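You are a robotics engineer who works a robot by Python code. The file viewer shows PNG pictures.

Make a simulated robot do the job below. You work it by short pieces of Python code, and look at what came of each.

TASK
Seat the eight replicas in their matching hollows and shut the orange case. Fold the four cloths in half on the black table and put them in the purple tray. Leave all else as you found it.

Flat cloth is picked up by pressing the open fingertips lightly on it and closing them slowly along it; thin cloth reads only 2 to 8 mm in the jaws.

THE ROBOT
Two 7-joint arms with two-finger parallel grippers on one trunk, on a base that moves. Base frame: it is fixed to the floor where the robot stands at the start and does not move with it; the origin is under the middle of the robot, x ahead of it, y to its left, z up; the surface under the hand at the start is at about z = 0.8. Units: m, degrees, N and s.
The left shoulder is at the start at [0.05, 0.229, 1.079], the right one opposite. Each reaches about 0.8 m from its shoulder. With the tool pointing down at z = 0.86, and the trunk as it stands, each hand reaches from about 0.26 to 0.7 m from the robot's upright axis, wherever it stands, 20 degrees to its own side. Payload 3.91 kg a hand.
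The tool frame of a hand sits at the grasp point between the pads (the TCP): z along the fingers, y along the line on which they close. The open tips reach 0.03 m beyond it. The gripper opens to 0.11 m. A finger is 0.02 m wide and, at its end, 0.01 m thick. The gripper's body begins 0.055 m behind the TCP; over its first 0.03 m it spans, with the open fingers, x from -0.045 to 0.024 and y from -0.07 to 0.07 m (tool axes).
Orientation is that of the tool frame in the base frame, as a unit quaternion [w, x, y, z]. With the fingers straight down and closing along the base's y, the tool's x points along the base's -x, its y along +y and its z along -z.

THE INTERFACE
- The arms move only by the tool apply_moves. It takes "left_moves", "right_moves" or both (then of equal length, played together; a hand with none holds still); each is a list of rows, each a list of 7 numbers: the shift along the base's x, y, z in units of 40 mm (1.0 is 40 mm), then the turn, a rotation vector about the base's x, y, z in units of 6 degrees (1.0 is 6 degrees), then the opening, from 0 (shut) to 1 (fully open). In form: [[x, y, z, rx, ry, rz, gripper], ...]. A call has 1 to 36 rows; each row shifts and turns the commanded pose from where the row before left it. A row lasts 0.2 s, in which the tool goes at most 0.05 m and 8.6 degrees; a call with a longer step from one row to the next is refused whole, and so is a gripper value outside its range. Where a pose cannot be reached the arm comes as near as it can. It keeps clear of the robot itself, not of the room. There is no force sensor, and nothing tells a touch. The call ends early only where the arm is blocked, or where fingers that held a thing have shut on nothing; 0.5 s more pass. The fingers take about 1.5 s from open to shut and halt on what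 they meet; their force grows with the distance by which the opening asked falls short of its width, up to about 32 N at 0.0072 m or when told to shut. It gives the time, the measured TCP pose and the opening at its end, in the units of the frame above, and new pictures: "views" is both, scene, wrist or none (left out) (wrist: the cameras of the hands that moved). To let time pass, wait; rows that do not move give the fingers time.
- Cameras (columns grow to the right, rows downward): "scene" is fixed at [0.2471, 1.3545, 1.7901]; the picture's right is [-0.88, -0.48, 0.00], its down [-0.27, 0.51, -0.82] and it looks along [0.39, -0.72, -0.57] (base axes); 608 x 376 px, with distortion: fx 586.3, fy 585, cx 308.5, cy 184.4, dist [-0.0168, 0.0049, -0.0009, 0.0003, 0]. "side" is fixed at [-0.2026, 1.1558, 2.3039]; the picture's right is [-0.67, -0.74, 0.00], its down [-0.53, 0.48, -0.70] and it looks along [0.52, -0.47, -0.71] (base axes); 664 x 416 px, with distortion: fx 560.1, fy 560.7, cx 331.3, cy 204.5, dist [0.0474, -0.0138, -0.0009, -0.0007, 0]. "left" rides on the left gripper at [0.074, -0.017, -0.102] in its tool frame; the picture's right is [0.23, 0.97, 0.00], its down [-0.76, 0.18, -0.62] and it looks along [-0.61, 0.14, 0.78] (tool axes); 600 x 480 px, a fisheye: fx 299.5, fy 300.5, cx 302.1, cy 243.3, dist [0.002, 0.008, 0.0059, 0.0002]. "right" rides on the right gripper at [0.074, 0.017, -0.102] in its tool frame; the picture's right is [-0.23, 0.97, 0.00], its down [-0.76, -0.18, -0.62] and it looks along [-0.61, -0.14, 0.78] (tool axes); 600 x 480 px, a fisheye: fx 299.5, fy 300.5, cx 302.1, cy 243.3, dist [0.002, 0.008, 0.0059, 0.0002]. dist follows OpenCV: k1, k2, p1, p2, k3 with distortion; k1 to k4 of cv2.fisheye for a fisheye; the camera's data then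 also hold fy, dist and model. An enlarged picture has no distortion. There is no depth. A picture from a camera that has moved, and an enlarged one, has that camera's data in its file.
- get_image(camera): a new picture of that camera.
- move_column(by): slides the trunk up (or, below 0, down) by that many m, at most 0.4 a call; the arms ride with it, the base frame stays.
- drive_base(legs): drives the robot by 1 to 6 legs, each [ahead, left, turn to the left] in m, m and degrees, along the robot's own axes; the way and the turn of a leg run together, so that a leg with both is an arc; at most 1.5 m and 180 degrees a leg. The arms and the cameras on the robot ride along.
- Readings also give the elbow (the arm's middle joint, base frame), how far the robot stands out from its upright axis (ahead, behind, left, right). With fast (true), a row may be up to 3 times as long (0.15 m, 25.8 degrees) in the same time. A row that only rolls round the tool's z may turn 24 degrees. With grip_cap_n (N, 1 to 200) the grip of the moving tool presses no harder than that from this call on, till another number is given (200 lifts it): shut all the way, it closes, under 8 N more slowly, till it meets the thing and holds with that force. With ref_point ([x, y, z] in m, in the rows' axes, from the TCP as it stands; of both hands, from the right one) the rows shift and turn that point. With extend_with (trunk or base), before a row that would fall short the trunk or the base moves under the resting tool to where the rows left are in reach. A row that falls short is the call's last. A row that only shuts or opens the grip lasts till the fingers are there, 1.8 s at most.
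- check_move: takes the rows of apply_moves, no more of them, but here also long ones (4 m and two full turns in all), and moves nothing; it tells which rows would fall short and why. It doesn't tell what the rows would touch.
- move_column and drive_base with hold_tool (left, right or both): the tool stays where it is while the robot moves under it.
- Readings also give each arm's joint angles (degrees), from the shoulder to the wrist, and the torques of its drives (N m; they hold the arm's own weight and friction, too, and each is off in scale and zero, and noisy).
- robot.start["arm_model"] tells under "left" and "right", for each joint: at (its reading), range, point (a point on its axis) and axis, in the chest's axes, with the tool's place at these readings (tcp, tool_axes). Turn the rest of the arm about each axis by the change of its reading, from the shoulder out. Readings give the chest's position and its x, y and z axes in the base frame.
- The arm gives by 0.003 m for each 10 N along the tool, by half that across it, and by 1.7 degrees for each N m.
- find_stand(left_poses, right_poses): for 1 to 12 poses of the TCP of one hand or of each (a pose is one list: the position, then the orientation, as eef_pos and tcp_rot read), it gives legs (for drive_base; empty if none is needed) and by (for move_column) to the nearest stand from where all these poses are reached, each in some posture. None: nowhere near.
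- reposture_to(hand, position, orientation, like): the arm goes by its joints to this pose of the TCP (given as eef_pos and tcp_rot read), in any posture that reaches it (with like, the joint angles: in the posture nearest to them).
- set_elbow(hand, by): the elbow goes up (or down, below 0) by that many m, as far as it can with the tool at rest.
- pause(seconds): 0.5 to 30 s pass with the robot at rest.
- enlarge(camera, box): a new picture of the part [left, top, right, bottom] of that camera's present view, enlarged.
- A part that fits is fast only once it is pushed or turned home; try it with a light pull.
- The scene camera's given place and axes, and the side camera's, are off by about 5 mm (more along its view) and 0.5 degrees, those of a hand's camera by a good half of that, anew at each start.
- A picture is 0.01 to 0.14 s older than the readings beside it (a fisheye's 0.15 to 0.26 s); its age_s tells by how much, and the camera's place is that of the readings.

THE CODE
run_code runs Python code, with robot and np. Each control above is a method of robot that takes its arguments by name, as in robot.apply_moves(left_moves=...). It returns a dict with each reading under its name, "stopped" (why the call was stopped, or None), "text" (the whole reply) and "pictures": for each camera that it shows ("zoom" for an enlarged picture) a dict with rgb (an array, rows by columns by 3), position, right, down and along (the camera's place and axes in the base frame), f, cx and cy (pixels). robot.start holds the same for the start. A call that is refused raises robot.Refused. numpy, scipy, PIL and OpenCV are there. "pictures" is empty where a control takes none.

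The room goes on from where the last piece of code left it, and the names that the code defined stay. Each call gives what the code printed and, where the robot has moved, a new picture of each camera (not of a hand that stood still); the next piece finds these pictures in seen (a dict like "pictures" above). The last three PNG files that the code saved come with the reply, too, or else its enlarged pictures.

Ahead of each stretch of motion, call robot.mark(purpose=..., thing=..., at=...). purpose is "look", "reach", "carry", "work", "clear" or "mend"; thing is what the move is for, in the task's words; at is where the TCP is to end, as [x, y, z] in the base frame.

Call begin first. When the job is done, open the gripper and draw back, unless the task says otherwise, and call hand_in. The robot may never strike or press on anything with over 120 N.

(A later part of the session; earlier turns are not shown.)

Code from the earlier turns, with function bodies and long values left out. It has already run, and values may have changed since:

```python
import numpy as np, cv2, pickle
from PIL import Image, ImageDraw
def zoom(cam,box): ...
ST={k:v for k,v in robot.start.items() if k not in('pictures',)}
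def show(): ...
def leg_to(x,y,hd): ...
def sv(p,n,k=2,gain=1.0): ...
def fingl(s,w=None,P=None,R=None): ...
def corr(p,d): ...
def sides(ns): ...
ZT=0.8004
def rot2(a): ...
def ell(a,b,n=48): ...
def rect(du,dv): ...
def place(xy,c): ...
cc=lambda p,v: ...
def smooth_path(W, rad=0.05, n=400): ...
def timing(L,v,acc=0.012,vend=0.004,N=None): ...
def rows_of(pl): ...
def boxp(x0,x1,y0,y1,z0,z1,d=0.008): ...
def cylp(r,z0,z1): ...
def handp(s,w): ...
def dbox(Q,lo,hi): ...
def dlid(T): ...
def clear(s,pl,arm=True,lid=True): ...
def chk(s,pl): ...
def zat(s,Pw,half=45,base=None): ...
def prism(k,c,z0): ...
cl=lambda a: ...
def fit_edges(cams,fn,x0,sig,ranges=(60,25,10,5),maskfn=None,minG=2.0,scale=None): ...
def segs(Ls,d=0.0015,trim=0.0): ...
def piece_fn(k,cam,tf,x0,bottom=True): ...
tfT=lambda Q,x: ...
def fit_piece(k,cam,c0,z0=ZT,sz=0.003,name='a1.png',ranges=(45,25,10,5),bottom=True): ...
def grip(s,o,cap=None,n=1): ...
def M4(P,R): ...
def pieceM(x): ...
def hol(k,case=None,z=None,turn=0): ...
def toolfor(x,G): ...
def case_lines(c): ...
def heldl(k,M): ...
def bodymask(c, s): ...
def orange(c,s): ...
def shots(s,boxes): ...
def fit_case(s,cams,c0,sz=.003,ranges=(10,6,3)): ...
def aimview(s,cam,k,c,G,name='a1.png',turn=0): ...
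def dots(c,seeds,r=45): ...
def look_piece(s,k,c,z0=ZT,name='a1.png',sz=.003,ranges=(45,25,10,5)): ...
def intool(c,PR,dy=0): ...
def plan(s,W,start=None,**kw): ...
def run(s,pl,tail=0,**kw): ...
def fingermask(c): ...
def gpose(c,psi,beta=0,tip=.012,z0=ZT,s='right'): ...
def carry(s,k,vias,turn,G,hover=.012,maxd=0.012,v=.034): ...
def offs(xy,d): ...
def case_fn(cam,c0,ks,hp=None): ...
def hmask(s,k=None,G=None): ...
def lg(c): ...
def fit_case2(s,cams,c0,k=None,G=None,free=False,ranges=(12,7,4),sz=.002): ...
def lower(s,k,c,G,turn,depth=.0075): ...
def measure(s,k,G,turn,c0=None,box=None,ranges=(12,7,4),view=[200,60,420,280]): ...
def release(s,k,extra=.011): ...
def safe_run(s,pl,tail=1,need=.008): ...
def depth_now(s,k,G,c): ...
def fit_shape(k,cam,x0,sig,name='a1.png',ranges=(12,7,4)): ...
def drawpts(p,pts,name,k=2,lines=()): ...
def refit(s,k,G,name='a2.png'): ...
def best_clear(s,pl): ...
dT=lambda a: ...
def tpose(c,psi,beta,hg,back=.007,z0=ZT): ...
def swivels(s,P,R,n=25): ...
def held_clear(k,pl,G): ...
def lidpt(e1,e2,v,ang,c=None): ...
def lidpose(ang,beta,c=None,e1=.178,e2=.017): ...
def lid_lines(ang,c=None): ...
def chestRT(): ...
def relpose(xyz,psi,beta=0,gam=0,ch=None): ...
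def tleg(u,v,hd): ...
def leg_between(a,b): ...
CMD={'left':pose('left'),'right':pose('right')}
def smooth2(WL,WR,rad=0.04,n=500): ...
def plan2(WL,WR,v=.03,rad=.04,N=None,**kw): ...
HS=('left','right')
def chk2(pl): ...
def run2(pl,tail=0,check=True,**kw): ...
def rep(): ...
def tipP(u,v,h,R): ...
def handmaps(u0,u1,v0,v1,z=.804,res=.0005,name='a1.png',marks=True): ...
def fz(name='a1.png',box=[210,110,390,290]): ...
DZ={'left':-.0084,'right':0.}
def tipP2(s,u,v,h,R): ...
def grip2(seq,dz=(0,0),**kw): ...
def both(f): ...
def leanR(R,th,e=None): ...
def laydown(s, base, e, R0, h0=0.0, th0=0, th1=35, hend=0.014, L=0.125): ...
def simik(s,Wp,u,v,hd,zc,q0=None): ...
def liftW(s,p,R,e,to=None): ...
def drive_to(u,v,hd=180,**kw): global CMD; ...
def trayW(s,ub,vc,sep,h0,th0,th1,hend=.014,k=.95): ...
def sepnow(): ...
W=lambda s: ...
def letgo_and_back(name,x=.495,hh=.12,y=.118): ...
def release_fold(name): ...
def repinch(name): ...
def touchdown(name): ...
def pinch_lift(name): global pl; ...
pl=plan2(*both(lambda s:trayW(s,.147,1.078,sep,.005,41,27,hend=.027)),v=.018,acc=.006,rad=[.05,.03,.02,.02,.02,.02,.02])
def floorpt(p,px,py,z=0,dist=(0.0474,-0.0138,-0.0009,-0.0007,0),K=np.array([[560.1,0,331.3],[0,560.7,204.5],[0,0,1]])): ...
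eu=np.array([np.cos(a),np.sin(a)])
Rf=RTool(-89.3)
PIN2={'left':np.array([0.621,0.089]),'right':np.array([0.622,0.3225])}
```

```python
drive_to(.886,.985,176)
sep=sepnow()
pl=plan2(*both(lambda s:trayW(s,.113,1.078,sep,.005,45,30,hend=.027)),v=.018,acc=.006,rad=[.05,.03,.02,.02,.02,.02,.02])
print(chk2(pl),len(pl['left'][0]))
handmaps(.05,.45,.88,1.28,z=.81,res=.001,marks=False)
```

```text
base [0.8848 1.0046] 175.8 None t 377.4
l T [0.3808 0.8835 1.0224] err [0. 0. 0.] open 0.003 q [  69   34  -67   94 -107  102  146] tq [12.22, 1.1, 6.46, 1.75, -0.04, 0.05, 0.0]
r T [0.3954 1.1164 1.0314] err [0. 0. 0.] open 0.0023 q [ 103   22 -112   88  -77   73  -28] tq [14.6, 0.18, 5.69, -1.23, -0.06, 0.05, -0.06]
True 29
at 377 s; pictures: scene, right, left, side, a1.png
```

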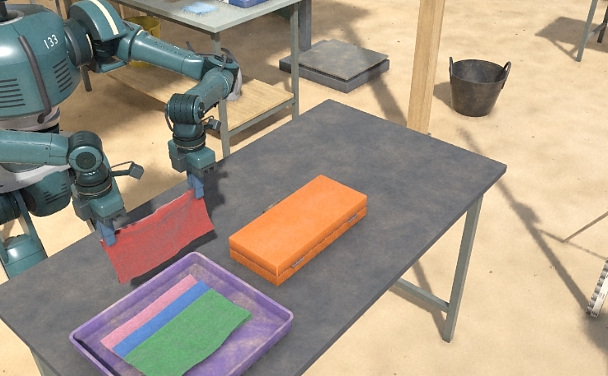

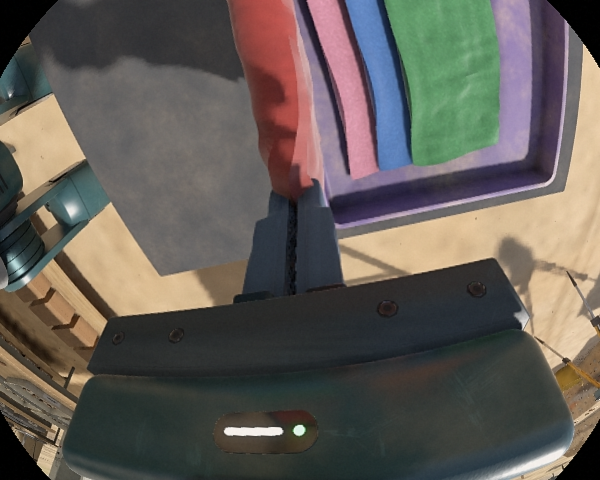

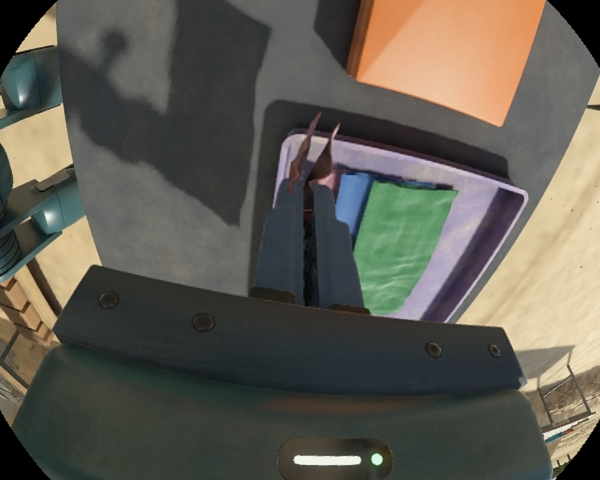

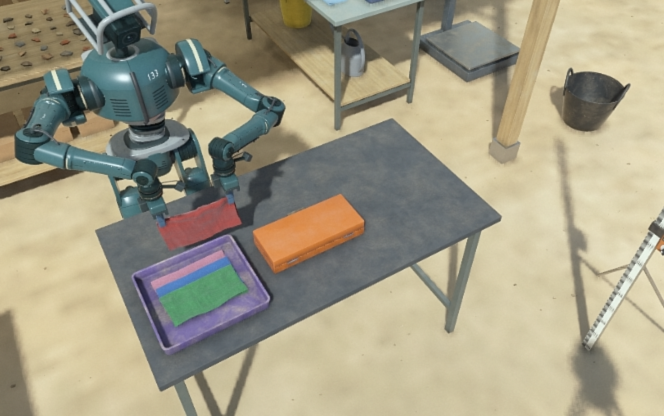

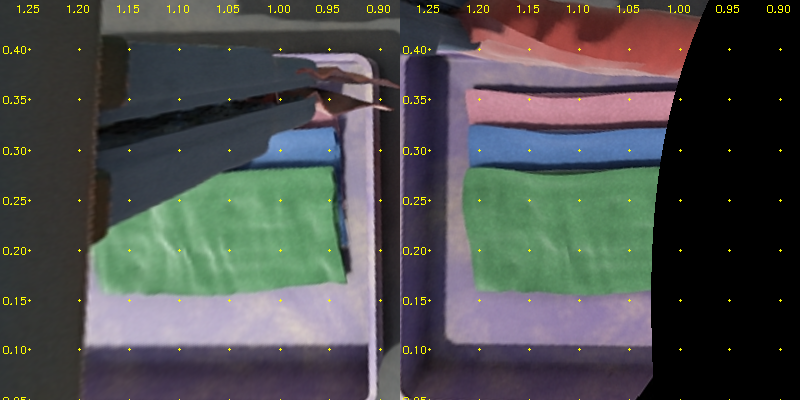

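```python
pl=plan2(*both(lambda s:trayW(s,.117,1.078,sep,.005,44,29,hend=.027)),v=.018,acc=.006,rad=[.05,.03,.02,.02,.02,.02,.02])
run2(pl)
sv(zoom('side',[120,215,300,360]),'a2.png',2)
```

```text
l T [0.2514 0.9611 0.8513] err [ 0.6 -0.3  0.2] open 0.003 q [  60   12  -80   58 -142   60  149] tq [14.22, -0.18, 5.16, 2.57, -0.26, -0.19, -0.06]
r T [0.2507 1.1949 0.86  ] err [-0.1  0.2  0.5] open 0.0023 q [  81   17 -120   59 -109   37  -32] tq [16.2, -0.14, 4.76, -2.15, -0.16, -0.13, -0.1]
at 383 s; pictures: scene, right, left, side, a2.png
```

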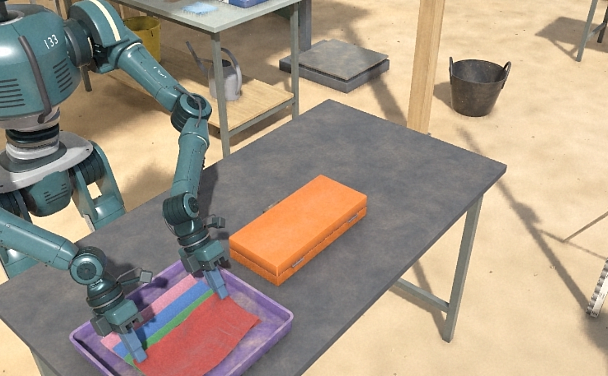

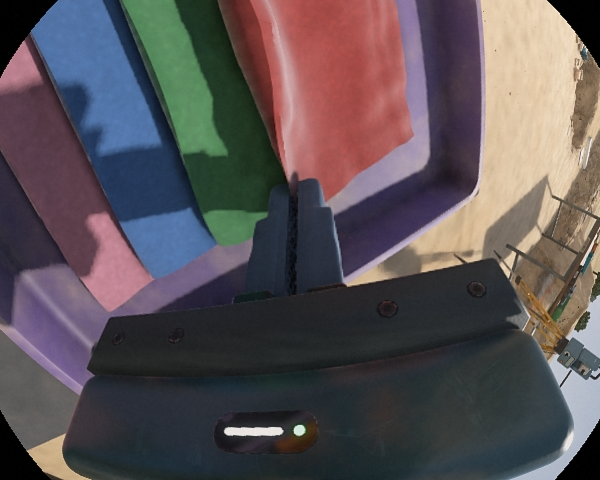

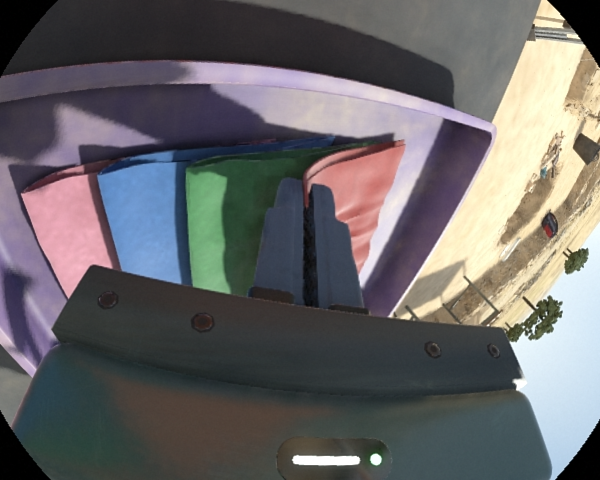

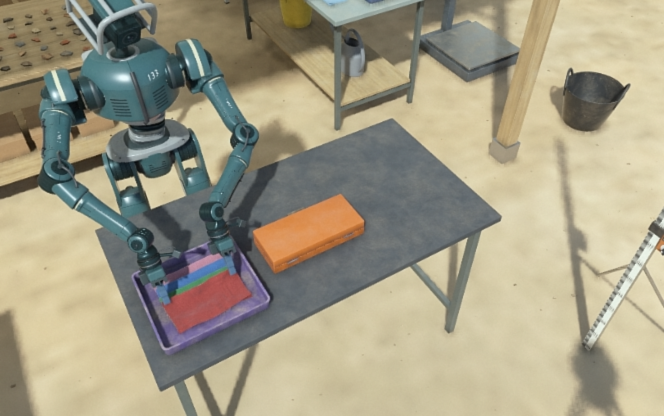

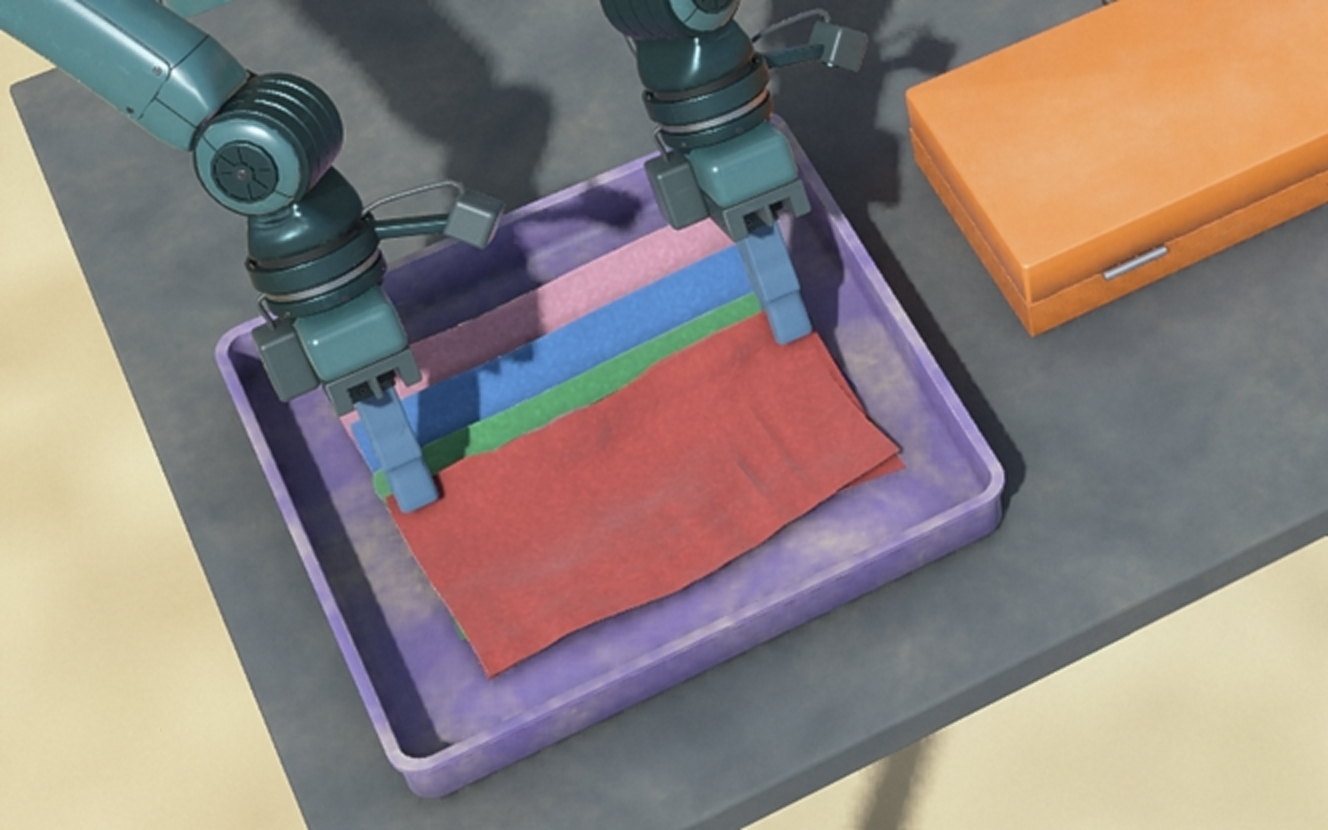

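```python
x,hh,y=.42,.19,.15
robot.mark(purpose='clear',thing='red cloth',at=list(relpose([x,-y,ZT+hh+.031],90)[0]))
grip2([.15])
def W(s):
    P,R=CMD[s];Pr,Rr=relpose([x,y if s=='left' else -y,ZT+hh+.031+DZ[s]],90)
    return [(P-R[:,2]*.035,R,.2),(P-R[:,2]*.06+[0,0,.03],R,.3),(Pr,Rr,1.)]
run2(plan2(*both(W),v=.028,rad=.03),tail=2)
sv(zoom('side',[120,215,300,360]),'a1.png',2)
sv(zoom('scene',[60,220,300,376]),'a2.png',2)
sv(zoom('scene',[210,160,390,300]),'a3.png',2)
```

```text
None
l T [0.2511 0.9608 0.8513] err [ 0.3 -0.5  0.2] open 0.0172 q [  60   12  -80   58 -142   60  149] tq [13.93, -0.41, 5.13, 2.38, -0.44, -0.22, 0.0]
r T [0.2509 1.1944 0.86  ] err [ 0.1 -0.2  0.5] open 0.0162 q [  81   18 -120   59 -109   37  -33] tq [15.98, -0.45, 4.56, -1.22, -0.3, -0.29, -0.01]
l T [0.4504 0.8861 1.0133] err [0.6 0.1 0.3] open 0.1076 q [  65   39  -68  110 -106  102  156] tq [11.13, 1.63, 6.72, 1.41, 0.09, 0.05, -0.05]
r T [0.4726 1.1849 1.0221] err [ 0.8 -0.3  0.7] open 0.1076 q [ 108   38 -118  111  -82   69  -21] tq [12.02, -1.34, 5.77, -1.3, 0.04, 0.02, -0.1]
at 387 s; pictures: scene, right, left, side, a1.png, a2.png, a3.png
```

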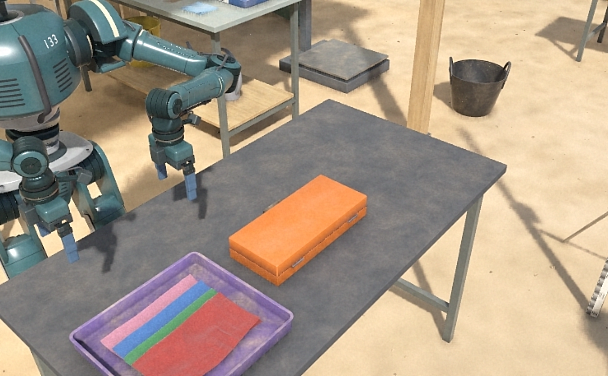

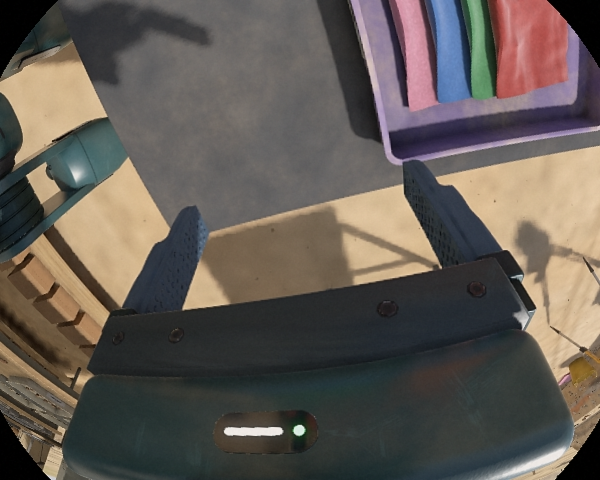

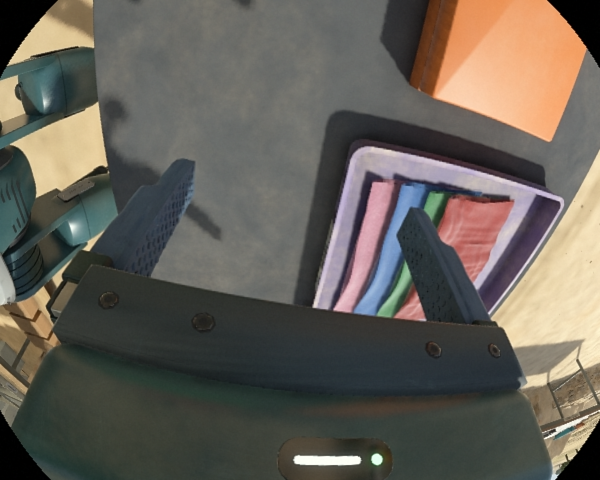

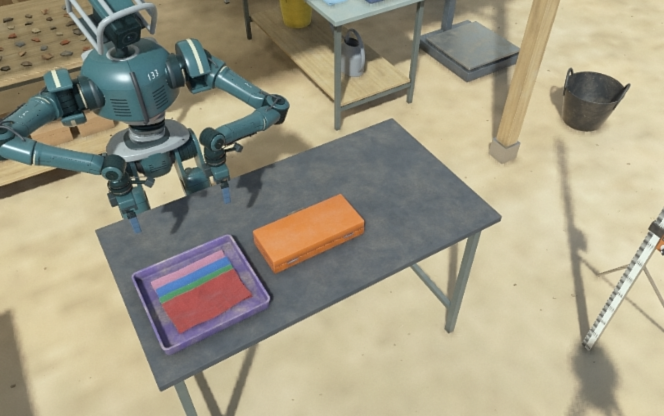

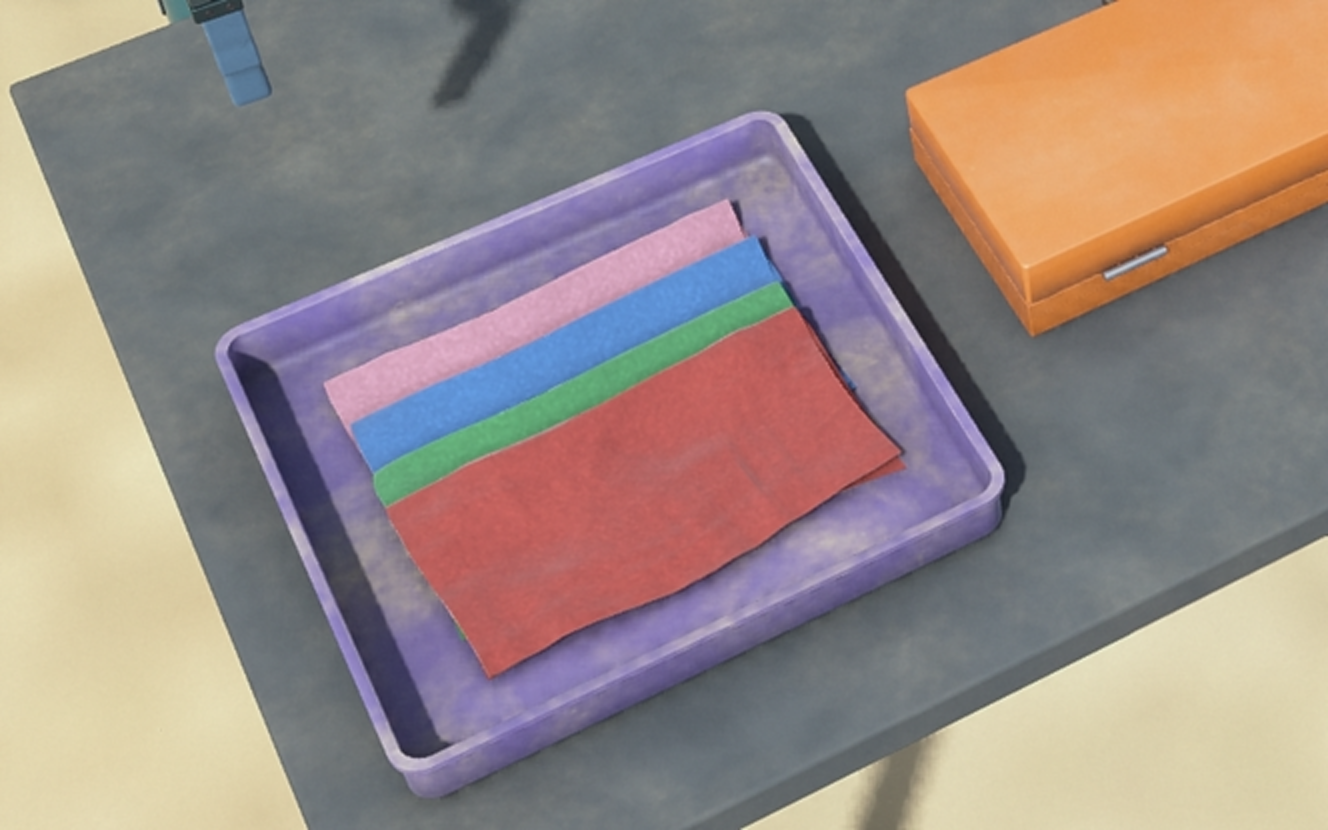

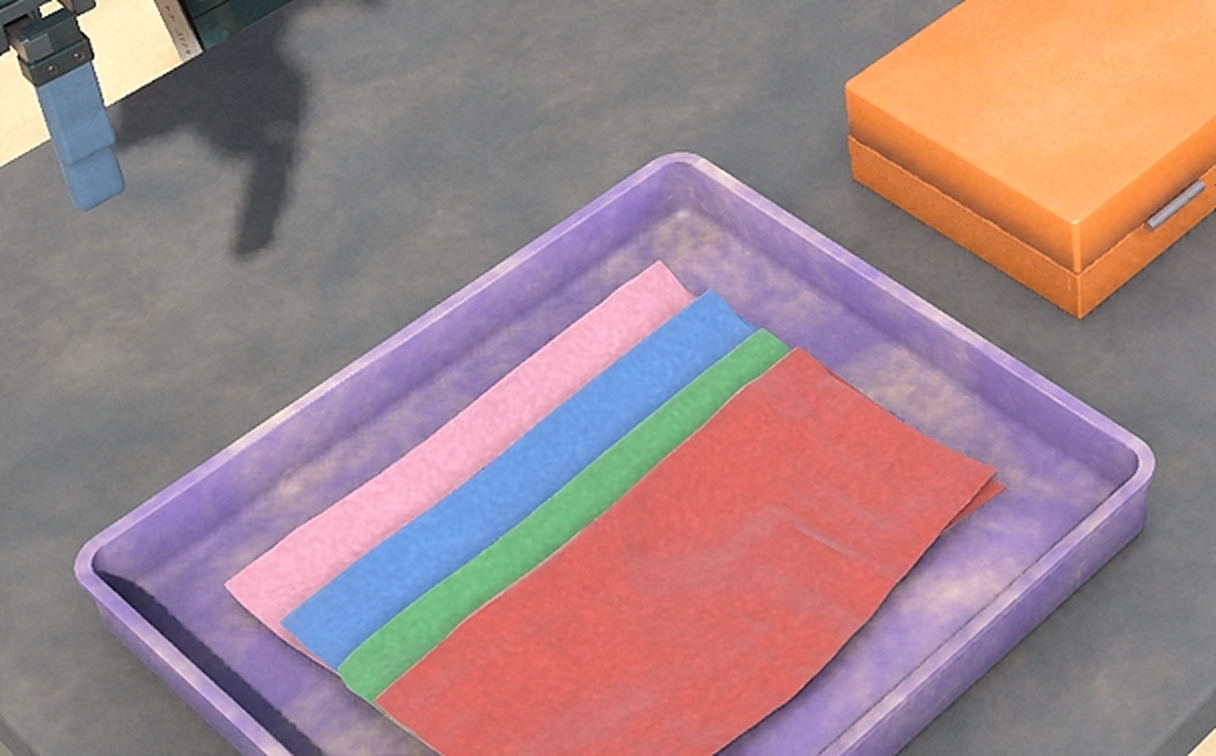

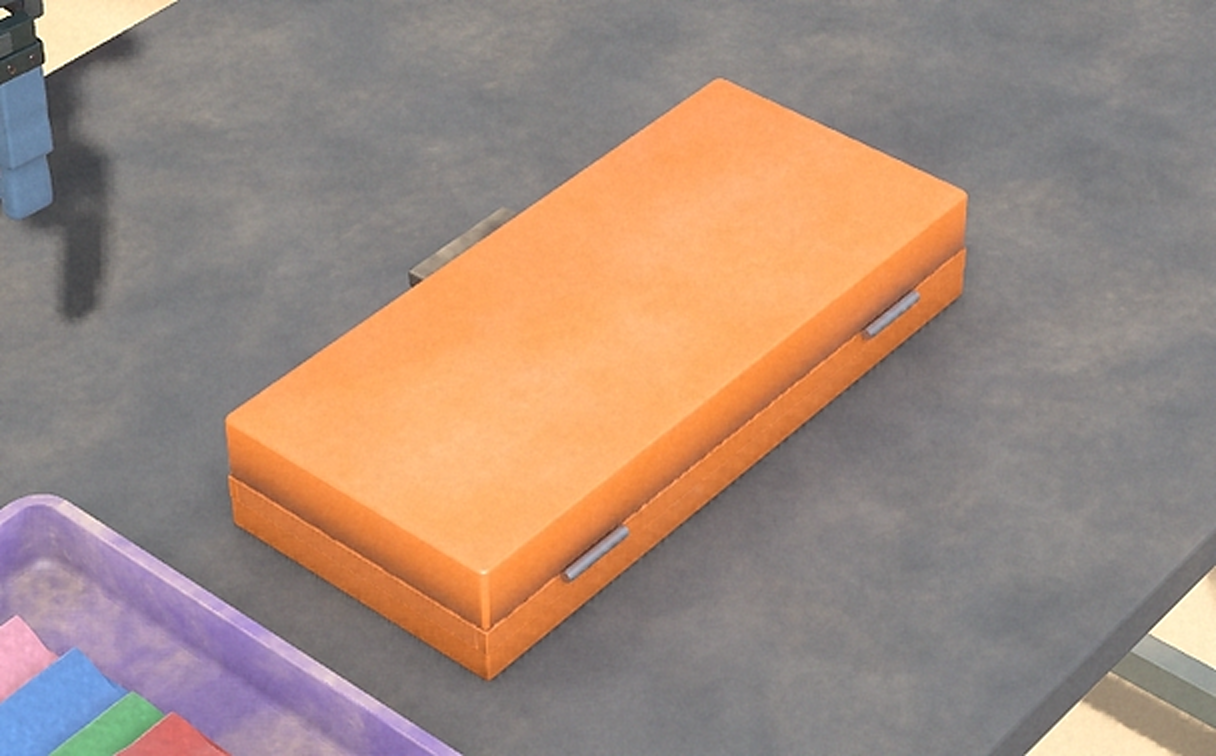

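```python
for c,n in(('scene','a1.png'),('side','a2.png')):
    a=np.array(robot.start['pictures'][c]['rgb']);b=np.array(robot.get_image(camera=c)['pictures'][c]['rgb'])
    Image.fromarray(np.hstack([a,b]).astype(np.uint8)).save(n)
```

```text
at 387 s; pictures: a1.png, a2.png
```

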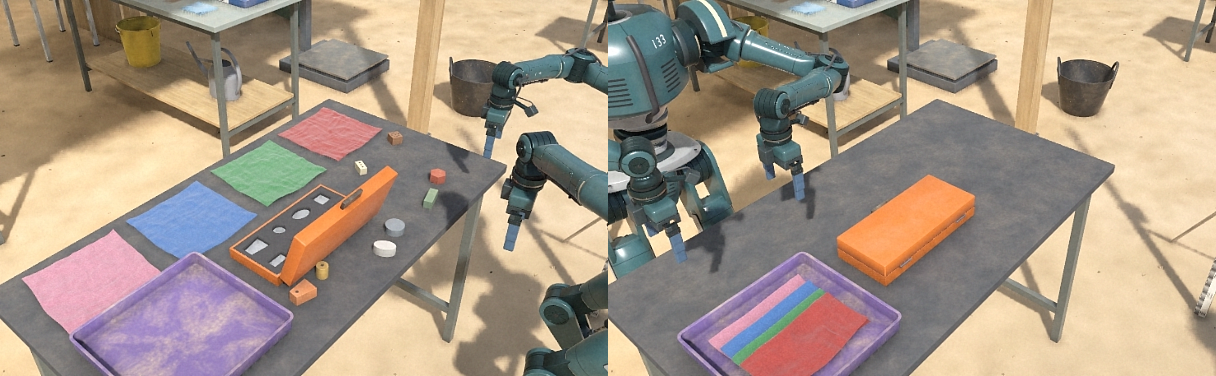

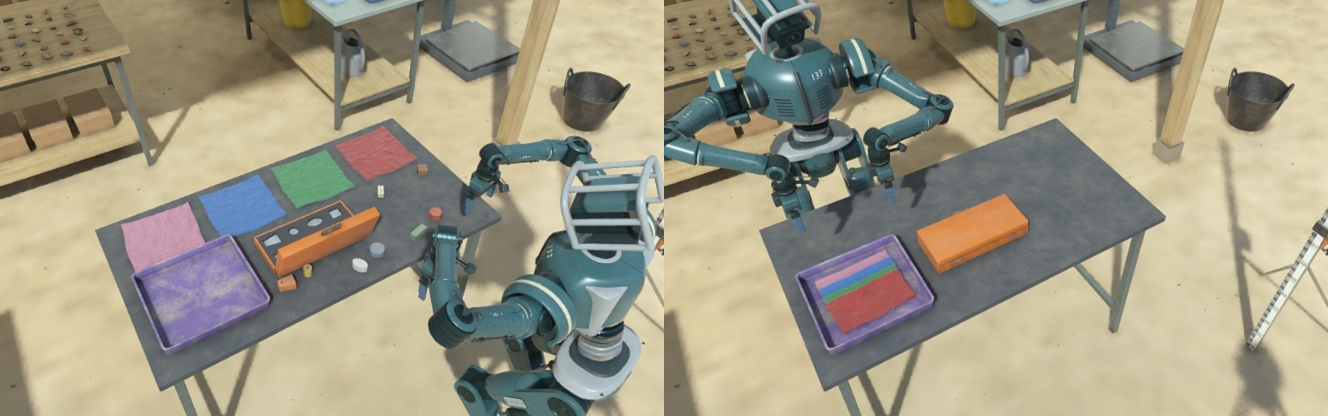

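Request:
hand_in()

```text
Handed in.
```

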